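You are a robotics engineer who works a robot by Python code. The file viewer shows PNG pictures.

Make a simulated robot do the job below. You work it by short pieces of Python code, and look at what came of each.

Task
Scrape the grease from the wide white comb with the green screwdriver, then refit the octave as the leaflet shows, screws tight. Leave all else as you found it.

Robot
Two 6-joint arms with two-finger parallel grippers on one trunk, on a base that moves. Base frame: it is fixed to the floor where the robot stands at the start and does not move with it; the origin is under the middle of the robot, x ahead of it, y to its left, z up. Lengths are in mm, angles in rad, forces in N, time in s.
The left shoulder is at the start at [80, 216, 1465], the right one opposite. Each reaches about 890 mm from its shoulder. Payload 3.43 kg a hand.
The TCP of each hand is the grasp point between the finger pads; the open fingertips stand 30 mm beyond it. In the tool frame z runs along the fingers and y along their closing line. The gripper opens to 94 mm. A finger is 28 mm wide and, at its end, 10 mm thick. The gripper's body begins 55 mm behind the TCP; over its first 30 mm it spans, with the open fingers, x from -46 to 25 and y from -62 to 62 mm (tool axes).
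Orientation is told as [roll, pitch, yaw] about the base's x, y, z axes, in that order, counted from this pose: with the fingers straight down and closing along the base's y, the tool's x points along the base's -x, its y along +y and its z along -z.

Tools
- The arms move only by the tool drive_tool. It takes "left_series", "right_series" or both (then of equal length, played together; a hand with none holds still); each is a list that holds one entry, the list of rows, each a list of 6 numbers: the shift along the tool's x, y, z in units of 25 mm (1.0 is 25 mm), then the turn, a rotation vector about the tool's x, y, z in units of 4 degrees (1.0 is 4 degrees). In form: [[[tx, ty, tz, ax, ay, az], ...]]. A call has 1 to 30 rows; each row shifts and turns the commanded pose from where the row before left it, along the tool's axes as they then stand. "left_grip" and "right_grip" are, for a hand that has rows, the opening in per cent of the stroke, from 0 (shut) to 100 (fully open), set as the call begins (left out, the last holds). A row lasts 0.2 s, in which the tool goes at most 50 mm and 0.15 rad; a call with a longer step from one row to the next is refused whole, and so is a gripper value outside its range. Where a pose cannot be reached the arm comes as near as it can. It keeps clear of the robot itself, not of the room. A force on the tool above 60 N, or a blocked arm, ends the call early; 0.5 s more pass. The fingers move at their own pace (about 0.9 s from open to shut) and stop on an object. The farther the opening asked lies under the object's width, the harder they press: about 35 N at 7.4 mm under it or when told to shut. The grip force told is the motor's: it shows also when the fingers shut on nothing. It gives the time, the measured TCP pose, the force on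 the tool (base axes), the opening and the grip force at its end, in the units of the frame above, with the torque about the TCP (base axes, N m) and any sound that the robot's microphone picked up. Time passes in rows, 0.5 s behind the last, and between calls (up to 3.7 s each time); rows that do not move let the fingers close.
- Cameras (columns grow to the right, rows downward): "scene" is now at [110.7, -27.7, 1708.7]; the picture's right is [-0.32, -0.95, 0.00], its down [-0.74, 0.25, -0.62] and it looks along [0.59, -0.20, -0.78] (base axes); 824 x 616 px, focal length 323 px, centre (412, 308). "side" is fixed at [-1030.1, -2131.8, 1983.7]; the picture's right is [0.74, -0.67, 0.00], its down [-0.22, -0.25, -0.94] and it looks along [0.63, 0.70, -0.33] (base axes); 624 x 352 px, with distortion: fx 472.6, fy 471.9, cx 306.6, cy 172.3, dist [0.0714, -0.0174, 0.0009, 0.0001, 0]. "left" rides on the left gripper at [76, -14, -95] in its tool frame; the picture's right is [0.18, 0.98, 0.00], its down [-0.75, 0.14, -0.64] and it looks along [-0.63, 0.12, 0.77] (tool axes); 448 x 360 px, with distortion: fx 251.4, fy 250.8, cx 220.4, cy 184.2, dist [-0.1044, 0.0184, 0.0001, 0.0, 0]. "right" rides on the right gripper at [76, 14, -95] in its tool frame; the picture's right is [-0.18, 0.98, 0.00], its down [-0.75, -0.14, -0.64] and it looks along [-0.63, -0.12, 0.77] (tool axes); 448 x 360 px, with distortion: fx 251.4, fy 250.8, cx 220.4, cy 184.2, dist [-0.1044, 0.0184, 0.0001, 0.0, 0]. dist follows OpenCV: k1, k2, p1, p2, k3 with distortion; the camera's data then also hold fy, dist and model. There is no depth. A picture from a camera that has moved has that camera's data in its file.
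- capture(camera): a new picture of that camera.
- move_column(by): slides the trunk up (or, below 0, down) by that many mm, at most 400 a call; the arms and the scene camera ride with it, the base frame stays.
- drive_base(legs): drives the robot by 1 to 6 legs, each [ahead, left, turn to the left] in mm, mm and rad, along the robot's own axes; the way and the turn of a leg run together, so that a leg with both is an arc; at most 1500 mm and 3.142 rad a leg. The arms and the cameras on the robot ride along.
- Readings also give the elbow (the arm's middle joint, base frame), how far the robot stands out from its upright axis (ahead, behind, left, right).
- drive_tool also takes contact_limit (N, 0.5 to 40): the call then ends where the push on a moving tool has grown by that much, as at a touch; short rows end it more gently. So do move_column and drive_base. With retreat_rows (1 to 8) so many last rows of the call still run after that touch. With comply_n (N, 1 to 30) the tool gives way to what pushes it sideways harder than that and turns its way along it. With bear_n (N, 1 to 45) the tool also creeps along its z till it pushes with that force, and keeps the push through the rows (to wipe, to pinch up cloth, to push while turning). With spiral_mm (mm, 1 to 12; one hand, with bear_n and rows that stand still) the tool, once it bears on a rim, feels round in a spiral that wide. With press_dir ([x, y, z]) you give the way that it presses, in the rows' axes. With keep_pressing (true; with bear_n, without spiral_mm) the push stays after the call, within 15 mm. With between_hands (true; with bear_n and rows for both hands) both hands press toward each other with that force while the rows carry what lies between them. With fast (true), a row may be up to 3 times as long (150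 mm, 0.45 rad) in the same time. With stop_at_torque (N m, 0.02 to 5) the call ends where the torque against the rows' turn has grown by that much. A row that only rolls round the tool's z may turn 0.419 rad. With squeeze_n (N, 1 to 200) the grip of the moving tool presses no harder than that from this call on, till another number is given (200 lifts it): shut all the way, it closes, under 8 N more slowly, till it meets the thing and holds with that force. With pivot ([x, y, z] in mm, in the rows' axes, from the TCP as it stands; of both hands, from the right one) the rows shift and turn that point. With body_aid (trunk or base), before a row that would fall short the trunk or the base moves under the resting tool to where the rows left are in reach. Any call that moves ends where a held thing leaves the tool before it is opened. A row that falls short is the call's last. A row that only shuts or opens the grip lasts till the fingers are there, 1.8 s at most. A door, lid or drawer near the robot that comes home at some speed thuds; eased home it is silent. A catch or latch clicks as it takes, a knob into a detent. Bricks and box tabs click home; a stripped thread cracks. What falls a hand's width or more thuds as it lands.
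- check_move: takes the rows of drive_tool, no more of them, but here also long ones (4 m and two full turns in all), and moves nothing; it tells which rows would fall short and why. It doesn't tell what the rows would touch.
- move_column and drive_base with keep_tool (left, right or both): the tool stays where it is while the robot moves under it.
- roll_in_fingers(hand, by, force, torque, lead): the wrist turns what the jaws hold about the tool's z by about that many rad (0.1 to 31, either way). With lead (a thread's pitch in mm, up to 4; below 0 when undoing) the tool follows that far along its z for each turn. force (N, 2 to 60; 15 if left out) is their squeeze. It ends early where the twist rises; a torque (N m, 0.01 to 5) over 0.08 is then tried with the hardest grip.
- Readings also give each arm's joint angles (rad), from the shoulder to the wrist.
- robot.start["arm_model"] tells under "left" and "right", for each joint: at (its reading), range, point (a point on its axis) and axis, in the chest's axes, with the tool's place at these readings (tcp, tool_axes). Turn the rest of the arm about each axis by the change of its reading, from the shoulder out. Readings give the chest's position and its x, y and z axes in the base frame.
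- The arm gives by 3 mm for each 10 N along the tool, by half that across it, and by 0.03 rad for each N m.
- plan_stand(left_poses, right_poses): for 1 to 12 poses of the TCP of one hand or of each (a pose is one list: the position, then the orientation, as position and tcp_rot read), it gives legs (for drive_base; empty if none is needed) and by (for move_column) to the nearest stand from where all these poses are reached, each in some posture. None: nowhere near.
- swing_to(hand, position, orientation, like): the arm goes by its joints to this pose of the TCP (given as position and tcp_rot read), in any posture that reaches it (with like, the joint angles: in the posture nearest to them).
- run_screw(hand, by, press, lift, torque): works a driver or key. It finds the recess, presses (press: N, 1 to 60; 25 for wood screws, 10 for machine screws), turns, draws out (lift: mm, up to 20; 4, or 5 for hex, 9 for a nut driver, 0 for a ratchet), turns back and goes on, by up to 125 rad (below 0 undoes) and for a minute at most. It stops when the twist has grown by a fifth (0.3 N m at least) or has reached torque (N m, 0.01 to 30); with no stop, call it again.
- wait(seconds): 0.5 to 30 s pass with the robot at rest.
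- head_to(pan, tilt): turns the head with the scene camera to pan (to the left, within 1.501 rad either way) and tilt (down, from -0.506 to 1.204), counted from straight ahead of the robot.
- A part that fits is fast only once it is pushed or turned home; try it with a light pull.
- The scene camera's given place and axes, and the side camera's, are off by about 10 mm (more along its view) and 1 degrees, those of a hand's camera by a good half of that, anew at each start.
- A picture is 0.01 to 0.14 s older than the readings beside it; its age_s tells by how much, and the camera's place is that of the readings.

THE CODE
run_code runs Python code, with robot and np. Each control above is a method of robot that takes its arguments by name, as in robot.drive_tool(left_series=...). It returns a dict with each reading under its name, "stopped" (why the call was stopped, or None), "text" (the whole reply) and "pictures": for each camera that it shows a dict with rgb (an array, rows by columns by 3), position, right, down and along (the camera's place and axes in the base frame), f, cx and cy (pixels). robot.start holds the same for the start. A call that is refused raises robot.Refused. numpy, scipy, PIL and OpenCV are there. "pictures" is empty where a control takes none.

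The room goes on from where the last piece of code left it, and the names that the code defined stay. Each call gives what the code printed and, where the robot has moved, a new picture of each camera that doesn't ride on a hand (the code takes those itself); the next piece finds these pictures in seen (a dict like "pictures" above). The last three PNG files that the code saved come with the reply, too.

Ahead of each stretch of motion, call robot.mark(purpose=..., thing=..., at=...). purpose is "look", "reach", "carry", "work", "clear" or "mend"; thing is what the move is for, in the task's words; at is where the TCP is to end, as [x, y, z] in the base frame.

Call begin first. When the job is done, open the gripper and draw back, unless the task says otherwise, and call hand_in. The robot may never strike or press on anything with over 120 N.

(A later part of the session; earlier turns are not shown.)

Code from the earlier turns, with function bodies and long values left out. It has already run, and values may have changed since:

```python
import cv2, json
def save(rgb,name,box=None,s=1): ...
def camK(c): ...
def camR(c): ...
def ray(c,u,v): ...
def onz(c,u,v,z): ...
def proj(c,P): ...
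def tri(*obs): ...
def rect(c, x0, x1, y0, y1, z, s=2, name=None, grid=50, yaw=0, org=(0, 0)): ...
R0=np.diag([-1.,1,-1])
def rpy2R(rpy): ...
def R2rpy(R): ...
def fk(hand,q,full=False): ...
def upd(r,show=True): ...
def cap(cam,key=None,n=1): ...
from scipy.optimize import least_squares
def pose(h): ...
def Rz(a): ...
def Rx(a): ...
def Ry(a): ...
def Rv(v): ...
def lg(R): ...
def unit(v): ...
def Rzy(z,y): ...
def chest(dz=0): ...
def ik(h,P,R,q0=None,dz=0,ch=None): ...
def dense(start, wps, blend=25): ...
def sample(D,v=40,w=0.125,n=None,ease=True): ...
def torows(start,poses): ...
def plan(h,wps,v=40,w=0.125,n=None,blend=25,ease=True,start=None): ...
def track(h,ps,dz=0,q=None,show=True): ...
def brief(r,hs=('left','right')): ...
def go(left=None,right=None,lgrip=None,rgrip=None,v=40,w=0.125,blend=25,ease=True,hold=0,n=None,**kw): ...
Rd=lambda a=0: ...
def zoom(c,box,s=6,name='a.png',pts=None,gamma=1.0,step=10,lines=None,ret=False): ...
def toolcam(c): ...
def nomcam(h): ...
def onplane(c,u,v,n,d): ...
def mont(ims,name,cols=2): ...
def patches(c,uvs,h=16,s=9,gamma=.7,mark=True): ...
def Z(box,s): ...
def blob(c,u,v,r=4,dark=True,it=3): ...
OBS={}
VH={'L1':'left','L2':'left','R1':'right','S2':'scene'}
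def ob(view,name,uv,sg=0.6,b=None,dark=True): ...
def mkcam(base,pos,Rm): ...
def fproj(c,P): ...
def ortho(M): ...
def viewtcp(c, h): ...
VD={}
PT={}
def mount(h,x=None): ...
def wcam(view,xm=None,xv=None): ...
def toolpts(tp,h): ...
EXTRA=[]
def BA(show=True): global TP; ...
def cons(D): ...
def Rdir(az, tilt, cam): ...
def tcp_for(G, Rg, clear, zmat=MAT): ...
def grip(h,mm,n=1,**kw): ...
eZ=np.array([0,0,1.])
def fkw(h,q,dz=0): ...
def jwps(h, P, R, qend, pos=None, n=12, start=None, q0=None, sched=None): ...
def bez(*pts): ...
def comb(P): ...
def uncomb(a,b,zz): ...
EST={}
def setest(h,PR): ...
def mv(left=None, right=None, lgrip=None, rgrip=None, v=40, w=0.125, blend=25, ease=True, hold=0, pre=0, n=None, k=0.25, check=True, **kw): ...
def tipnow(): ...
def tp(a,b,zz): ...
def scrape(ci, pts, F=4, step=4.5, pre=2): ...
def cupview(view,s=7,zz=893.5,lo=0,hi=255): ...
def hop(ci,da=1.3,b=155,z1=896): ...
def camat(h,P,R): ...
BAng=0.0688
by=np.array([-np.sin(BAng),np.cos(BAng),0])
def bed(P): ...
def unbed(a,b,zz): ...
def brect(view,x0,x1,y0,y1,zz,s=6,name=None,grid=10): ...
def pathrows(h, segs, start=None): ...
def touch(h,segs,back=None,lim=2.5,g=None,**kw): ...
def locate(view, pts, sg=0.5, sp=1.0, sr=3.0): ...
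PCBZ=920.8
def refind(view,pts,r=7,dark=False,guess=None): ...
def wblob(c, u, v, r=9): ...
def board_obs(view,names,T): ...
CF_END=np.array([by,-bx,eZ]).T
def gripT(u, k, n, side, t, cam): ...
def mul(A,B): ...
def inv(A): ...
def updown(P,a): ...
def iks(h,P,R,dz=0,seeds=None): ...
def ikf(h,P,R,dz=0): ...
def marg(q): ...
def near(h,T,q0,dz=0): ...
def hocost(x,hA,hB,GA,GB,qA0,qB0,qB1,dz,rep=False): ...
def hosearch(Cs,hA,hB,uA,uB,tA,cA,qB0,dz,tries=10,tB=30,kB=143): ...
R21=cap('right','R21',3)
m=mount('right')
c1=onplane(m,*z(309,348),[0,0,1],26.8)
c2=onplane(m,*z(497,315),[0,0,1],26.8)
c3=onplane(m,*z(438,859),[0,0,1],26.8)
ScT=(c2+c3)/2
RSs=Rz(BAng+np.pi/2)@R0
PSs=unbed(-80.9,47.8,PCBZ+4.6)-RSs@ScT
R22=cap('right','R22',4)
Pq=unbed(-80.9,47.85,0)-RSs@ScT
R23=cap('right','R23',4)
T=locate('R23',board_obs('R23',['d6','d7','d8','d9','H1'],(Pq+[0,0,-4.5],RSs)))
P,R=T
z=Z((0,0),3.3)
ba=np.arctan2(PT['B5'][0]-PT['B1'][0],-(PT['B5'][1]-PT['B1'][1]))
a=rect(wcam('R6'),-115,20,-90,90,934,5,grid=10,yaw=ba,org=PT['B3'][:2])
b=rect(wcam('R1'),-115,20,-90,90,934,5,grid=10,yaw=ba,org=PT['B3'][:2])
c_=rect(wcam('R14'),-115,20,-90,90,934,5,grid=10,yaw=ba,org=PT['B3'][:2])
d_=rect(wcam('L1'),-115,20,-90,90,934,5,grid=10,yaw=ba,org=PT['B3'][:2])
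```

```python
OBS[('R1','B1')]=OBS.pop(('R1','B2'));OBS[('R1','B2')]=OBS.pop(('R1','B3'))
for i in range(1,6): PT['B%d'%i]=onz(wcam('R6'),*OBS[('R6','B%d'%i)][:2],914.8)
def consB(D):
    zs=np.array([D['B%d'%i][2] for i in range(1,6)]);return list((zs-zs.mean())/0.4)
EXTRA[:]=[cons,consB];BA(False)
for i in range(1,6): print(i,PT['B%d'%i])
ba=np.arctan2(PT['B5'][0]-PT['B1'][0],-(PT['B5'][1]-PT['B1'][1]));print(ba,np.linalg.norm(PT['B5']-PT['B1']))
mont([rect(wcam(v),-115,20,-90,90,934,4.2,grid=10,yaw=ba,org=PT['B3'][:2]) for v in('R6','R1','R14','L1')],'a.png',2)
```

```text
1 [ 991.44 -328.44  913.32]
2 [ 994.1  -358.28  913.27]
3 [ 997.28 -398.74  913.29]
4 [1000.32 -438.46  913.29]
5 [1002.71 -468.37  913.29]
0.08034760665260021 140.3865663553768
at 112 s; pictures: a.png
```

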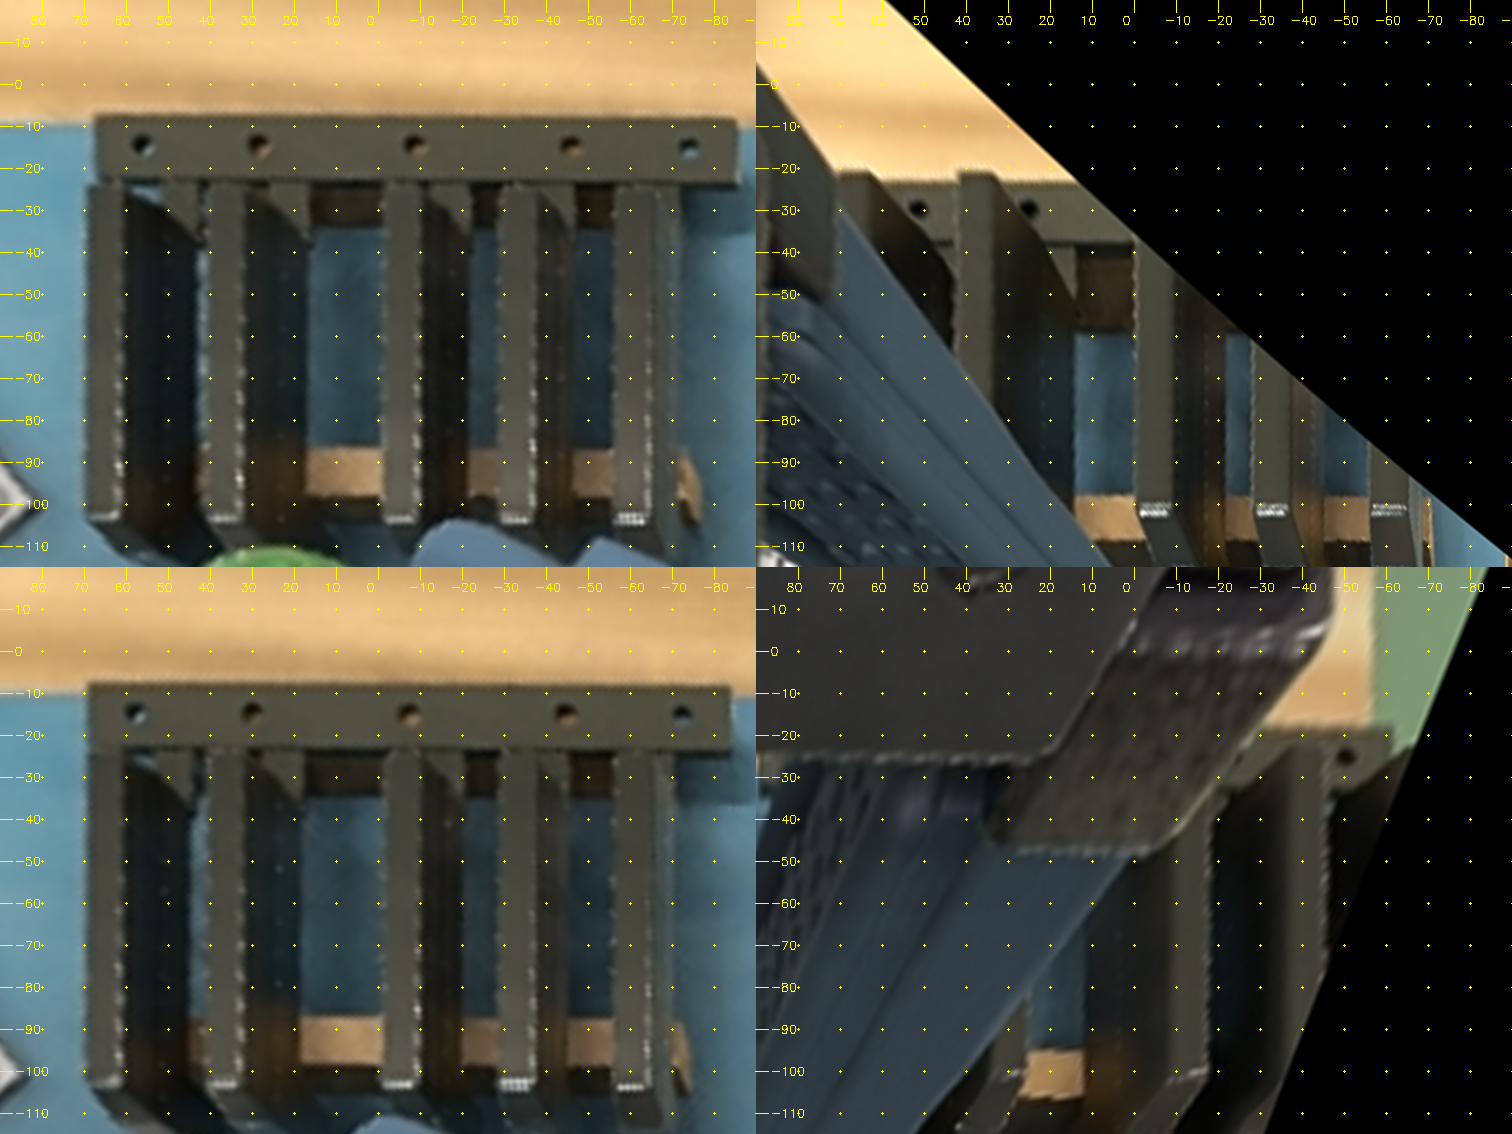

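```python
kx=np.array([np.cos(ba),np.sin(ba),0]);ky=np.array([-np.sin(ba),np.cos(ba),0])
RB=Rz(ba)@R0
PBg=PT['B3']+kx*-42+ky*-5.7;PBg[2]=916+29.3;print(PBg)
setest('right',T)
robot.mark(purpose='clear',thing='the short contact strip',at=(T[0]+[0,0,30]).tolist())
grip('right',24)
robot.mark(purpose='reach',thing='the black comb',at=PBg.tolist())
P,R=EST['right']
mv(right=[(P+[6,-4,32],R),(PBg+[-30,35,42],Rz(ba+0.2)@R0),(PBg+[0,0,28],RB)],blend=25,rgrip=24)
R24=cap('right','R24',4);VH['R24']='right'
zoom(R24,(0,0,448,260),3.3,'a.png',gamma=.6,pts=fproj(wcam('R24'),np.array([PT['B%d'%i] for i in range(1,6)])))
```

```text
[ 955.87 -407.79  945.3 ]
right P [760.7, -163.1, 952.8] rot [0.002, -0.002, 1.648] F [0.6, 0.0, 0.7] M [-0.01, 0.03, 0.0] gap 24.5 grip 0.0 q [-0.51, 0.347, 0.0, 1.489, 0.002, -1.838, -1.073]
t 112.4 chest [268.5, -211.2, 1439.0] stopped None ['left_mean force: [0.2, -0.41, -0.1]', 'right_mean force: [-0.91, -0.46, -0.58]', "right joints allow a turn about the tool's z of: [4.014, -1.92]"]
right P [955.9, -408.8, 974.4] rot [0.003, -0.003, 0.074] F [0.0, 0.3, 0.6] M [0.03, 0.01, -0.03] gap 24.5 grip 0.0 q [0.044, 0.754, 0.0, 0.871, 0.003, -1.618, -0.054]
t 115.9 chest [268.2, -211.2, 1439.0] stopped None ["right joints allow a turn about the tool's z of: [2.967, -2.967]"]
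 miss right [ 0.03 -1.01  1.1 ] [ 0.18 -0.16 -0.36]
at 116 s; pictures: scene, side, a.png
```

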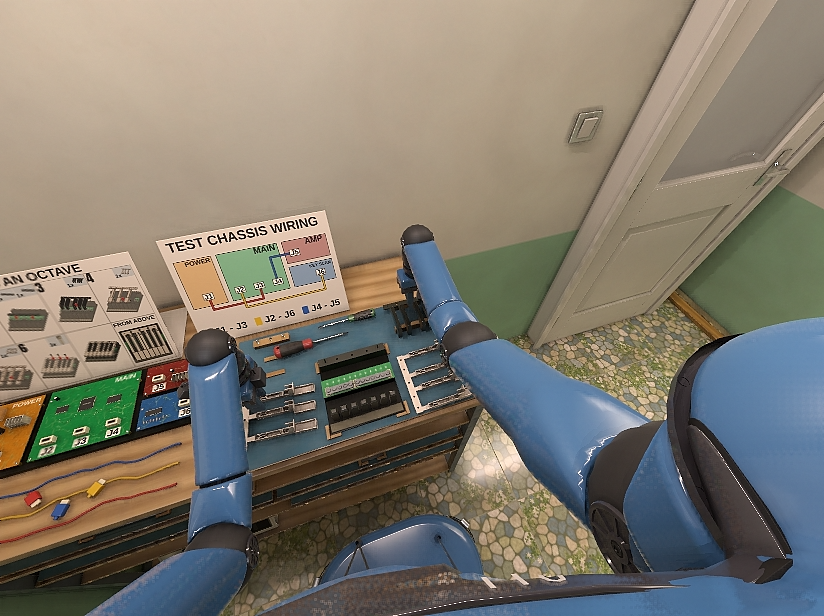

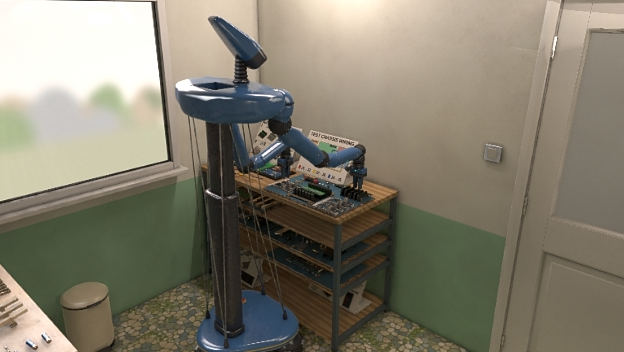

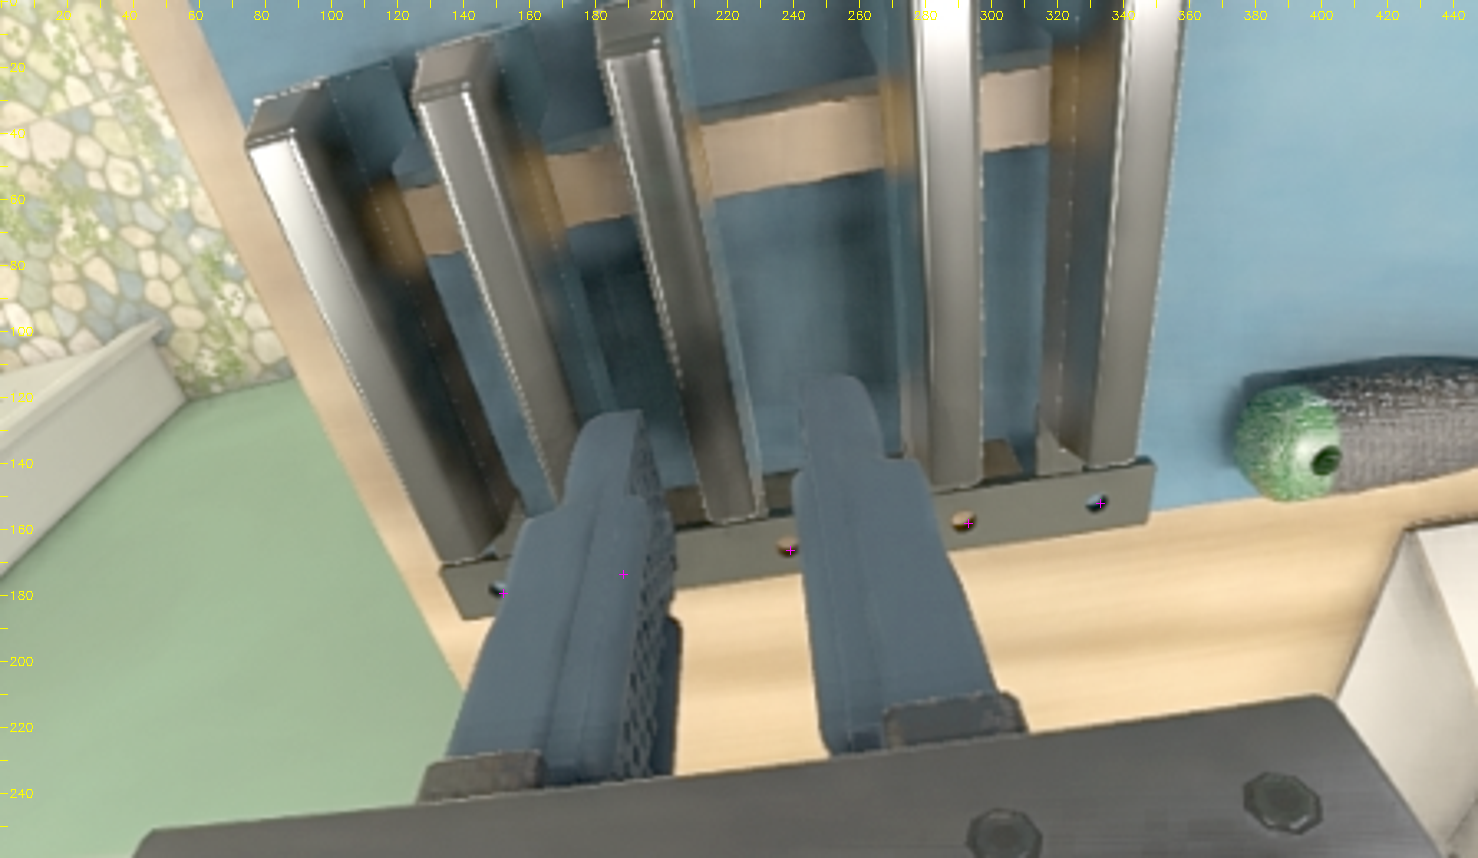

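```python
z=Z((0,0),3.3)
for n,p in dict(B1=(1097,503),B2=(963,522),B3=(788,547),B5=(499,590)).items(): ob('R24',n,z(*p),0.6)
BA(False);print(VD['R24'],[PT['B%d'%i] for i in(1,3,5)])
ba=np.arctan2(PT['B5'][0]-PT['B1'][0],-(PT['B5'][1]-PT['B1'][1]))
kx=np.array([np.cos(ba),np.sin(ba),0]);ky=np.array([-np.sin(ba),np.cos(ba),0])
c=wcam('R24')
def blk(P): d=P-PT['B3'];return np.array([d@kx,d@ky,P[2]])
for p in[(606,57),(660,47),(708,520),(762,514)]: print(blk(onz(c,*z(*p),933)))
rect(c,-115,20,-90,90,933,7,'a.png',grid=10,yaw=ba,org=PT['B3'][:2]);print(blk(c['position']),ba)
```

```text
[ 0.15  0.38  0.26  0.07 -0.17  0.37] [array([ 991.35, -328.78,  913.68]), array([ 996.83, -398.94,  913.64]), array([1002.15, -468.64,  913.67])]
[-103.6   -12.55  933.  ]
[-103.37   -4.79  933.  ]
[-23.41 -13.68 933.  ]
[-22.89  -3.07 933.  ]
[-112.06    6.17 1068.42] 0.07707881438912104
at 116 s; pictures: a.png
```

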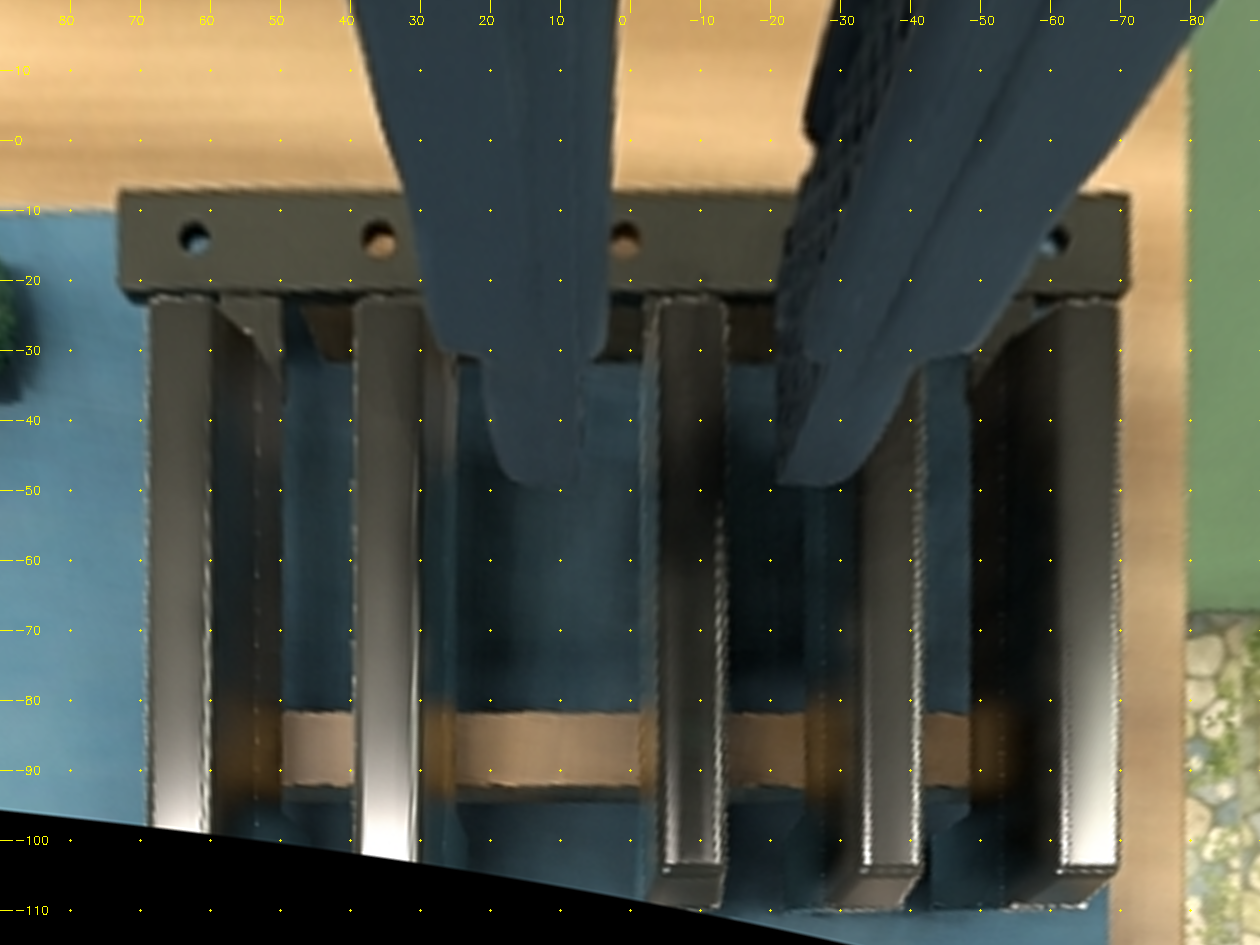

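```python
setest('right',c['T']);RB=Rz(ba)@R0
PBg=PT['B3']+kx*-42+ky*-8.5;PBg[2]=916+29.3
touch('right',[(PBg+[0,0,21],RB,4),(PBg,RB,8)],g=17,lim=4)
grip('right',0,squeeze_n=28)
R25=cap('right','R25',4);VH['R25']='right'
zoom(R25,(0,0,448,260),3.3,'a.png',gamma=.6,pts=fproj(wcam('R25'),np.array([PT['B%d'%i] for i in range(1,6)])))
```

```text
right P [955.0, -411.6, 944.7] rot [-0.005, 0.001, 0.076] F [-0.4, 0.3, 0.3] M [-0.01, 0.02, 0.06] gap 18.4 grip 0.0 q [0.045, 0.773, 0.0, 0.74, -0.005, -1.513, -0.056]
t 118.0 chest [268.3, -211.2, 1439.0] stopped None ["right joints allow a turn about the tool's z of: [2.967, -2.793]"]
 miss [-0.61 -0.95 -0.6 ] [-0.29  0.04 -0.06]
right P [954.5, -411.4, 944.4] rot [0.0, 0.0, 0.074] F [0.8, -0.7, -0.2] M [-0.04, -0.02, 0.01] gap 12.1 grip 25.4 q [0.047, 0.77, 0.0, 0.745, 0.0, -1.515, -0.058]
t 118.8 chest [268.3, -211.3, 1439.0] stopped None ['left_mean force: [-0.17, -0.12, -0.01]', 'right_mean force: [-0.31, -0.07, 0.14]', "right joints allow a turn about the tool's z of: [2.967, -2.793]"]
at 119 s; pictures: scene, side, a.png
```

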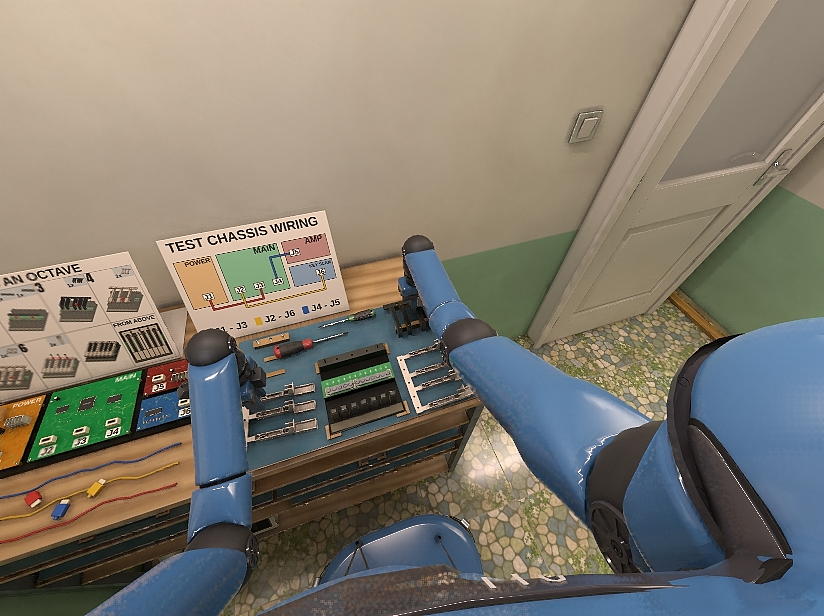

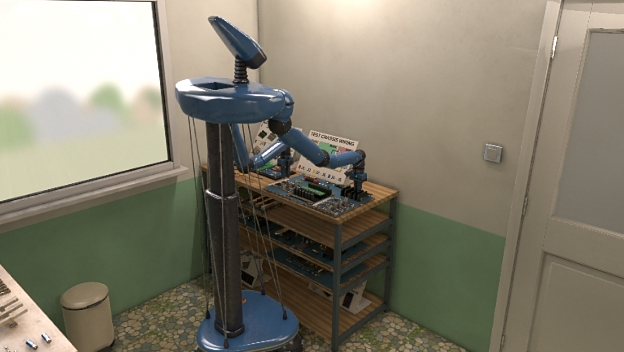

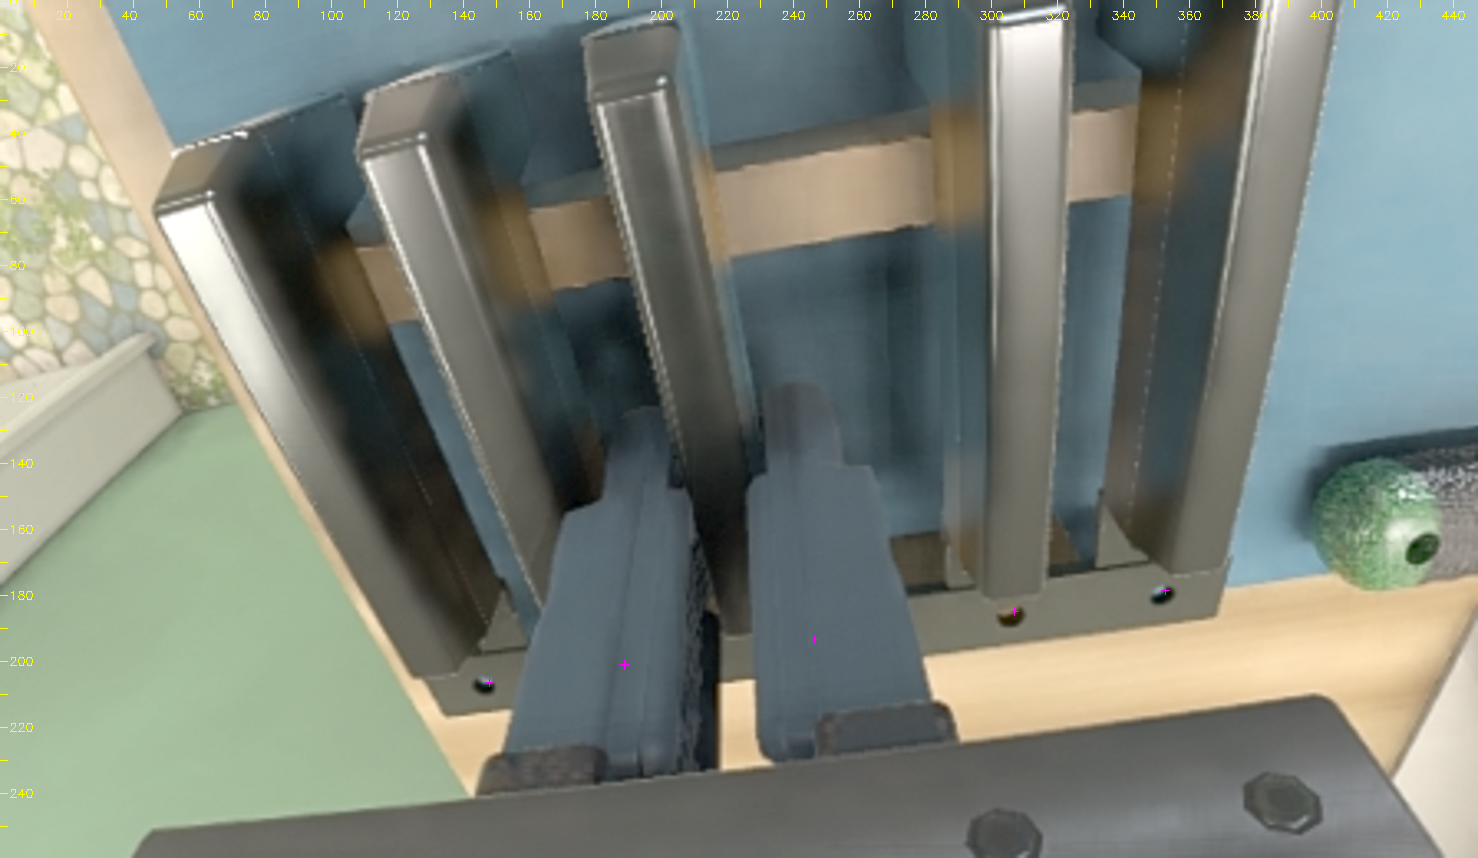

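```python
z=Z((100,0),4.8);c=wcam('R20')
for zz in(938,939,940,941,942): print(zz,bed(onz(c,*z(1079,51),zz)))
z=Z((130,20),5);c=wcam('L9')
print([bed(onz(c,*z(22,622),zz)) for zz in(938,940,942)])
mont([zoom(R25,(u-12,v-10,u+12,v+10),22,gamma=.6,step=2,ret=True) for u,v in((352,180),(306,186),(147,207))],'a.png',3)
```

```text
938 [ -0.48 -68.26 938.  ]
939 [ -0.35 -68.59 939.  ]
940 [ -0.22 -68.92 940.  ]
941 [ -0.09 -69.26 941.  ]
942 [  0.03 -69.59 942.  ]
[array([ -1.01,  66.34, 938.  ]), array([ -0.33,  67.64, 940.  ]), array([  0.35,  68.93, 942.  ])]
at 119 s; pictures: a.png
```

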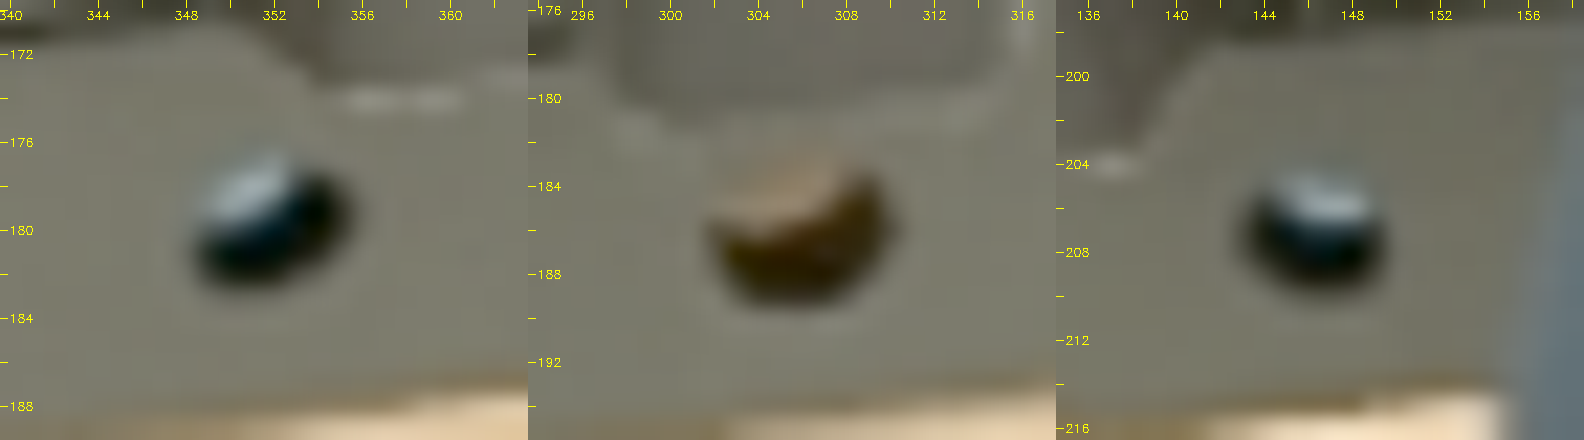

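```python
def holes_in_tool(h,uv1,uv5,nrm):
    # two holes 140 mm apart whose line is square to nrm (tool frame)
    m=mount(h);o,w1=ray(m,*uv1);o,w5=ray(m,*uv5);a=w1/(w1@nrm);b=w5/(w5@nrm);s=140/np.linalg.norm(a-b)
    return o+a*s,o+b*s
P,R=viewtcp(R25,'right');setest('right',(P,R))
h1,h5=holes_in_tool('right',(351.9,179.7),(146.2,207.0),R.T@-eZ);print(h1,h5,P+R@h1,P+R@h5)
h2=onplane(mount('right'),305.9,186.1,R.T@-eZ,h1@(R.T@-eZ));print(np.linalg.norm(h2-h1))
def held(h1,h5,nT):
    u=unit(h1-h5);n=unit(nT-u*(nT@u));return ((h1+h5)/2,np.array([u,np.cross(n,u),n]).T)
HB=held(h1,h5,R.T@eZ)
RAIL=927.1;PINTOP=942.6
def seat(H,ztop,a=0,b=0,tilt=0,yaw=0): # hand pose that puts the spine's top face, middle hole, at bed (a,b,ztop); tilt raises the key fronts
    return mul((unbed(a,b,ztop),Rz(yaw)@Rv(by*tilt)@CF_END),inv(H))
Th=seat(HB,PINTOP+2.5+3.5);print(Th[0],R2rpy(Th[1]))
robot.mark(purpose='carry',thing='the black comb',at=seat(HB,RAIL+2.5)[0].tolist())
wp=[(P+[0,0,14],R),(P+[-25,15,62],R),(Th[0]+[5,-40,27],Th[1]),(Th[0]+[0,0,12],Th[1]),Th]
mv(right=wp,v=26,blend=22)
R26=cap('right','R26',4);VH['R26']='right'
zoom(R26,(0,0,448,260),3.3,'a.png',gamma=.7,pts=fproj(wcam('R26'),np.array([PT['d%d'%i] for i in range(1,13)]+[PT[n] for n in('H1','H2','H3','pBL','pBR','pFL','pFR')]+[unbed(0,b,zz) for b in(-70,70) for zz in(RAIL,PINTOP)])))
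```

```text
[-42.29  78.27  29.75] [-42.18 -61.72  29.71] [ 991.22 -329.82  914.92] [1001.61 -469.43  914.92]
30.165749819583255
[ 800.51 -216.06  978.36] [0.   0.   0.07]
right P [801.5, -215.2, 976.7] rot [0.0, 0.0, 0.074] F [0.4, -0.6, -0.3] M [-0.01, 0.02, 0.04] gap 12.1 grip 26.0 q [-0.374, 0.391, 0.0, 1.501, 0.0, -1.892, 0.363]
t 121.9 chest [268.3, -211.5, 1439.0] stopped None ["right joints allow a turn about the tool's z of: [2.618, -3.316]"]
 miss right [ 0.99  0.86 -1.66] [-0.01 -0.05  0.25]
at 122 s; pictures: scene, side, a.png
```

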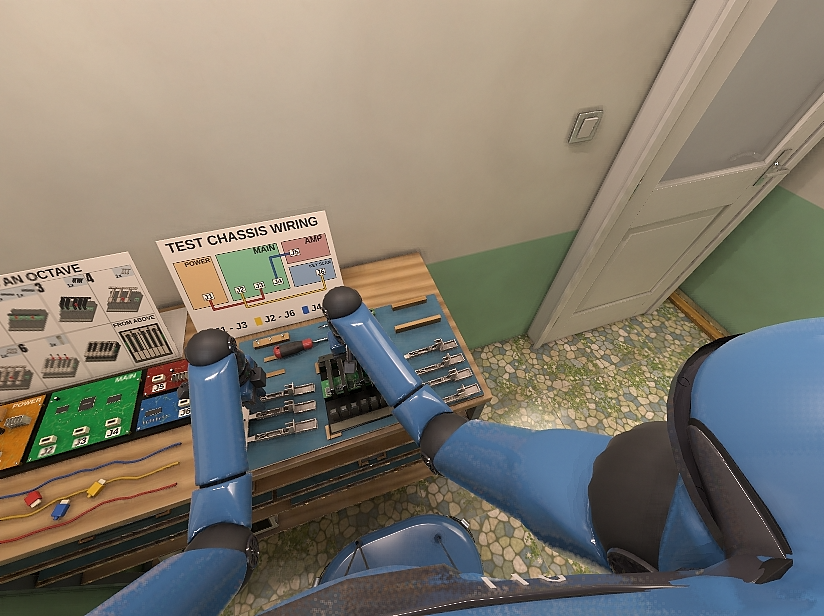

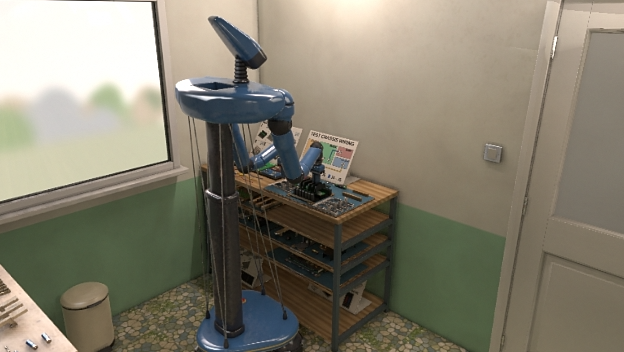

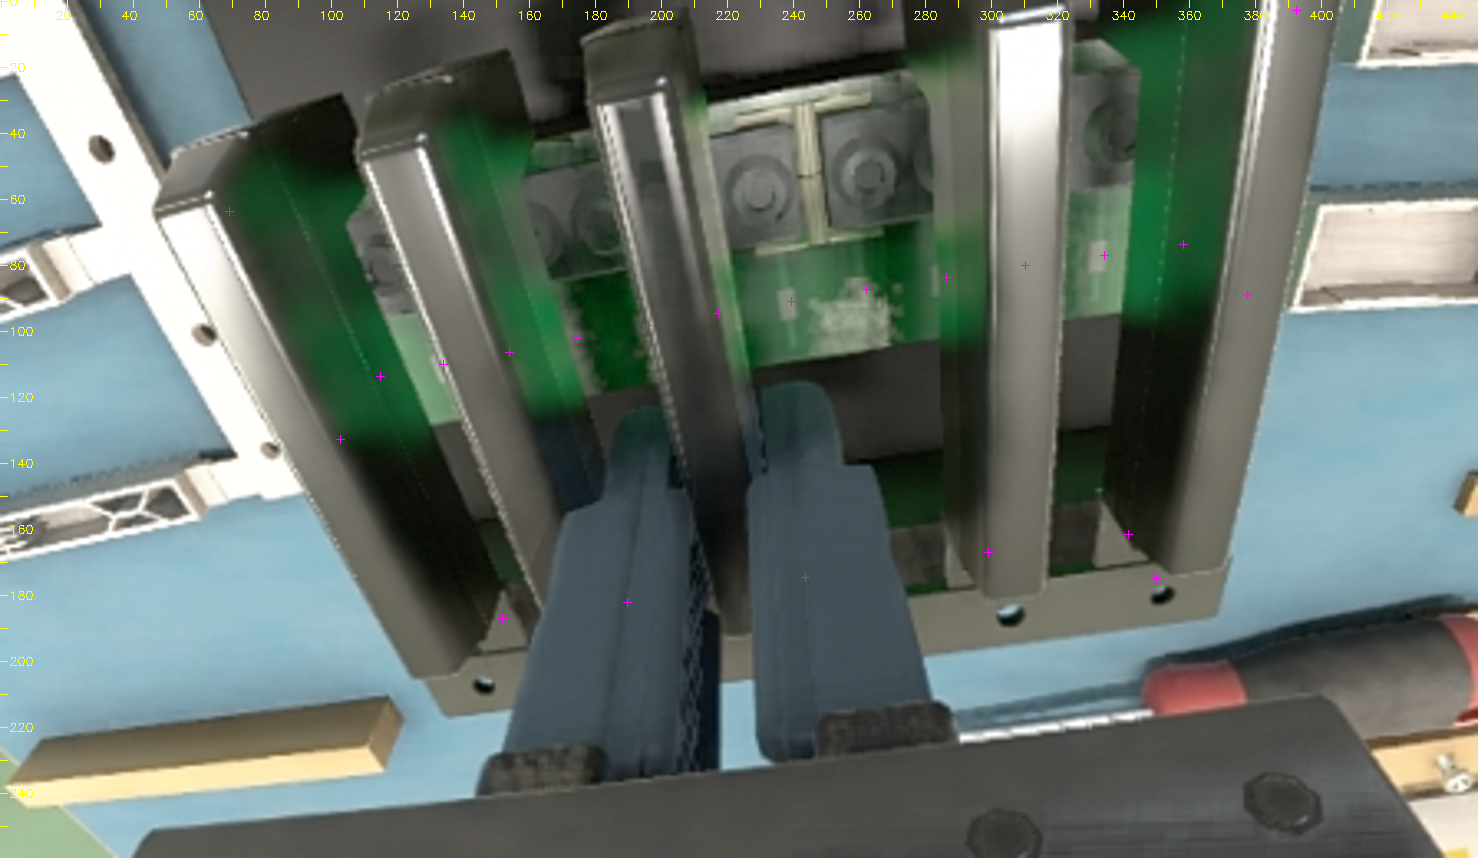

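```python
mont([zoom(R26,(210,20,350,120),10,gamma=.8,ret=True,step=5),zoom(R26,(260,125,375,200),10,gamma=.55,ret=True,step=5)],'a.png',1)
```

```text
at 122 s; pictures: a.png
```

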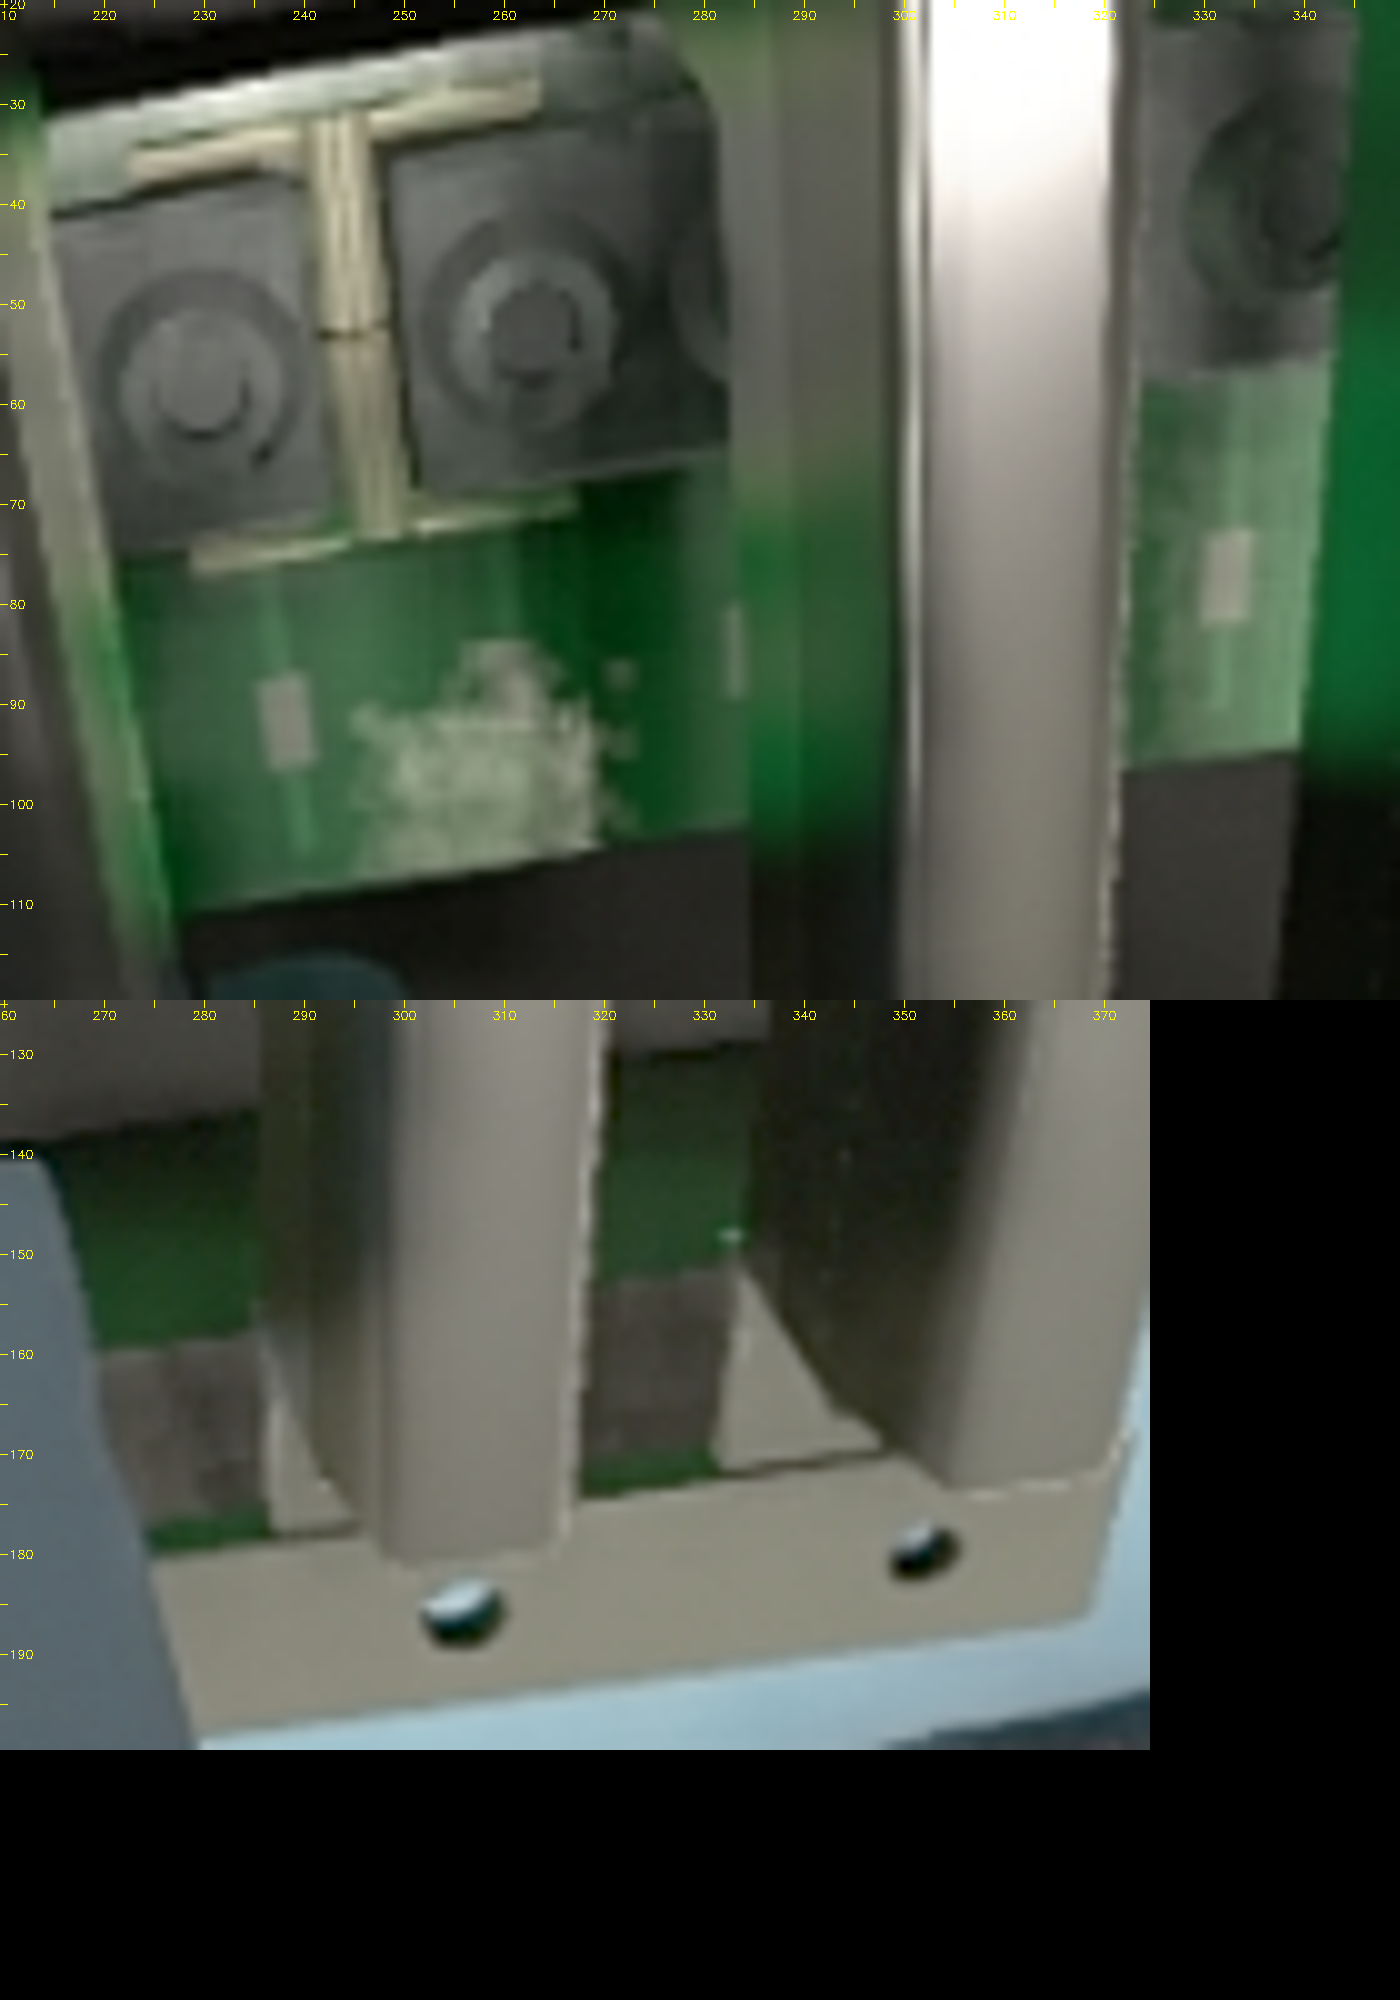

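```python
def edge(c,u,v,du=0,dv=1,half=3,w=2,ch=None):
    # sub-pixel place of the strongest step across (du,dv)
    g=np.asarray(c['rgb']).astype(np.float32);ts=np.arange(-half,half+.01,0.25);prof=np.zeros((len(ts),3))
    for s in range(-w,w+1):
        uu=(u+ts*du-s*dv*1.0).astype(np.float32);vv=(v+ts*dv+s*du*1.0).astype(np.float32)
        prof+=cv2.remap(g,uu[None],vv[None],cv2.INTER_LINEAR)[0]
    d=np.linalg.norm(np.diff(prof,axis=0),axis=1);tm=(ts[1:]+ts[:-1])/2;k=np.argmax(np.convolve(d,np.ones(5),'same'));m=np.abs(tm-tm[k])<=1.3
    t=(d[m]*tm[m]).sum()/d[m].sum();return (u+t*du,v+t*dv)
def locate2(view,pts,lines,sg=0.35,sp=1.0,sr=3.0):
    # lines: (axis 0 or 1, value, z, (u,v)) in the bed frame
    W=np.array([p for p,uv in pts],float);U=np.array([uv for p,uv in pts],float)
    def f(x):
        c=wcam(view,None,x)
        return np.r_[x[:3]/sp,x[3:]/sr,((fproj(c,W)-U)/sg).ravel(),[(bed(onz(c,*uv,zz))[ax]-val)/0.3 for ax,val,zz,uv in lines]]
    s=least_squares(f,np.zeros(6));VD[view]=s.x;c=wcam(view)
    print(view,'dv',s.x,'res',np.round(fproj(c,W)-U,1).tolist(),'lines',np.round(s.fun[6+2*len(W):]*0.3,2),'sd',np.sqrt(np.diag(np.linalg.inv(s.jac.T@s.jac))));return c['T']
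def holes(T,H): return [bed(mul(T,H)[0]+mul(T,H)[1][:,0]*s) for s in(70,-70)]
lines=[(0,-10,RAIL,edge(R26,277,158.9)),(0,-10,RAIL,edge(R26,326,152.2,w=1)),(0,-47.5,PCBZ,edge(R26,232,110)),(0,-47.5,PCBZ,edge(R26,278,102.8)),(0,-47.5,PCBZ,edge(R26,331,95.6)),(0,-47.5,PCBZ,edge(R26,135,128,w=1))]
print([np.round(l[3],1) for l in lines])
T=locate2('R26',[(PT['d7'],(238.2,91.8)),(PT['d11'],(332.2,77.3)),(unbed(-80.75,11.85,923.8),(244.8,53.0))],lines)
print(holes(T,HB))
c=wcam('R26')
for n,uv in dict(V3=(30.7,45),V2=(61.5,101.3),V1=(81.8,136)).items(): print(n,onz(c,*blob(R26,*uv,5),PT[n][2])-PT[n])
zoom(R26,(110,100,190,220),8,'a.png',gamma=.55,step=5,pts=fproj(c,np.array([unbed(-10,b,RAIL) for b in(-60,-70,-80)]+[unbed(-47.5,b,PCBZ) for b in(-60,-70,-80)])))
```

```text
[array([277. , 158.7]), array([326. , 152.2]), array([232. , 110.3]), array([278. , 102.7]), array([331. ,  95.1]), array([135. , 127.3])]
R26 dv [-0.54  0.97  0.19  0.55  0.3  -3.2 ] res [[-0.5, -0.1], [-0.1, 0.1], [0.5, -0.3]] lines [-0.06  0.2  -0.05 -0.28 -0.19  0.02] sd [0.22 0.19 0.42 2.75 2.88 1.96]
[array([  0.55,  70.66, 947.09]), array([  0.92, -69.34, 947.16])]
V3 [0.86 0.95 0.  ]
V2 [0.52 1.57 0.  ]
V1 [-0.23  3.81  0.  ]
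at 122 s; pictures: a.png
```

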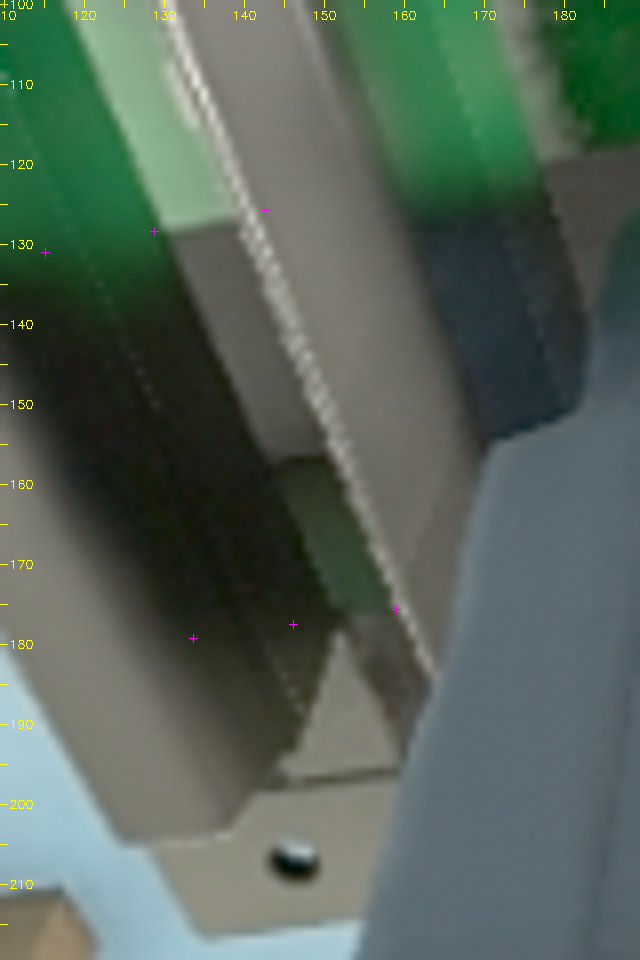

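```python
setest('right',T)
robot.mark(purpose='carry',thing='the black comb',at=seat(HB,RAIL+2.5)[0].tolist())
r=touch('right',[seat(HB,946.0)+(0.6,),seat(HB,941)+(0.9,),seat(HB,932)+(2.2,),seat(HB,927.5)+(0.9,)],lim=3.0)
R27=cap('right','R27',4);VH['R27']='right'
print(holes(viewtcp(R27,'right'),HB))
zoom(R27,(0,0,448,260),3.3,'a.png',gamma=.7)
```

```text
right P [800.6, -215.8, 961.7] rot [0.0, -0.001, 0.069] F [1.5, -0.4, -0.9] M [0.01, -0.05, 0.13] gap 12.2 grip 26.0 q [-0.374, 0.377, 0.0, 1.47, -0.002, -1.847, 0.37]
t 126.2 chest [267.4, -210.7, 1439.0] stopped stopped in row 19 (right hand): the force on the tool changed by as much as was asked; the commanded pose now lies on the row's line, as far along as the tool got ["right joints allow a turn about the tool's z of: [2.618, -3.316]", "stopped in row 19 (right hand): the force on the tool changed by as much as was asked; the commanded pose now lies on the row's line, as far along as the tool got"]
 miss [0.09 0.26 4.44] [-0.01 -0.11 -0.04]
[array([ -0.4 ,  69.76, 931.59]), array([ -0.47, -70.24, 931.59])]
at 126 s; pictures: scene, side, a.png
```

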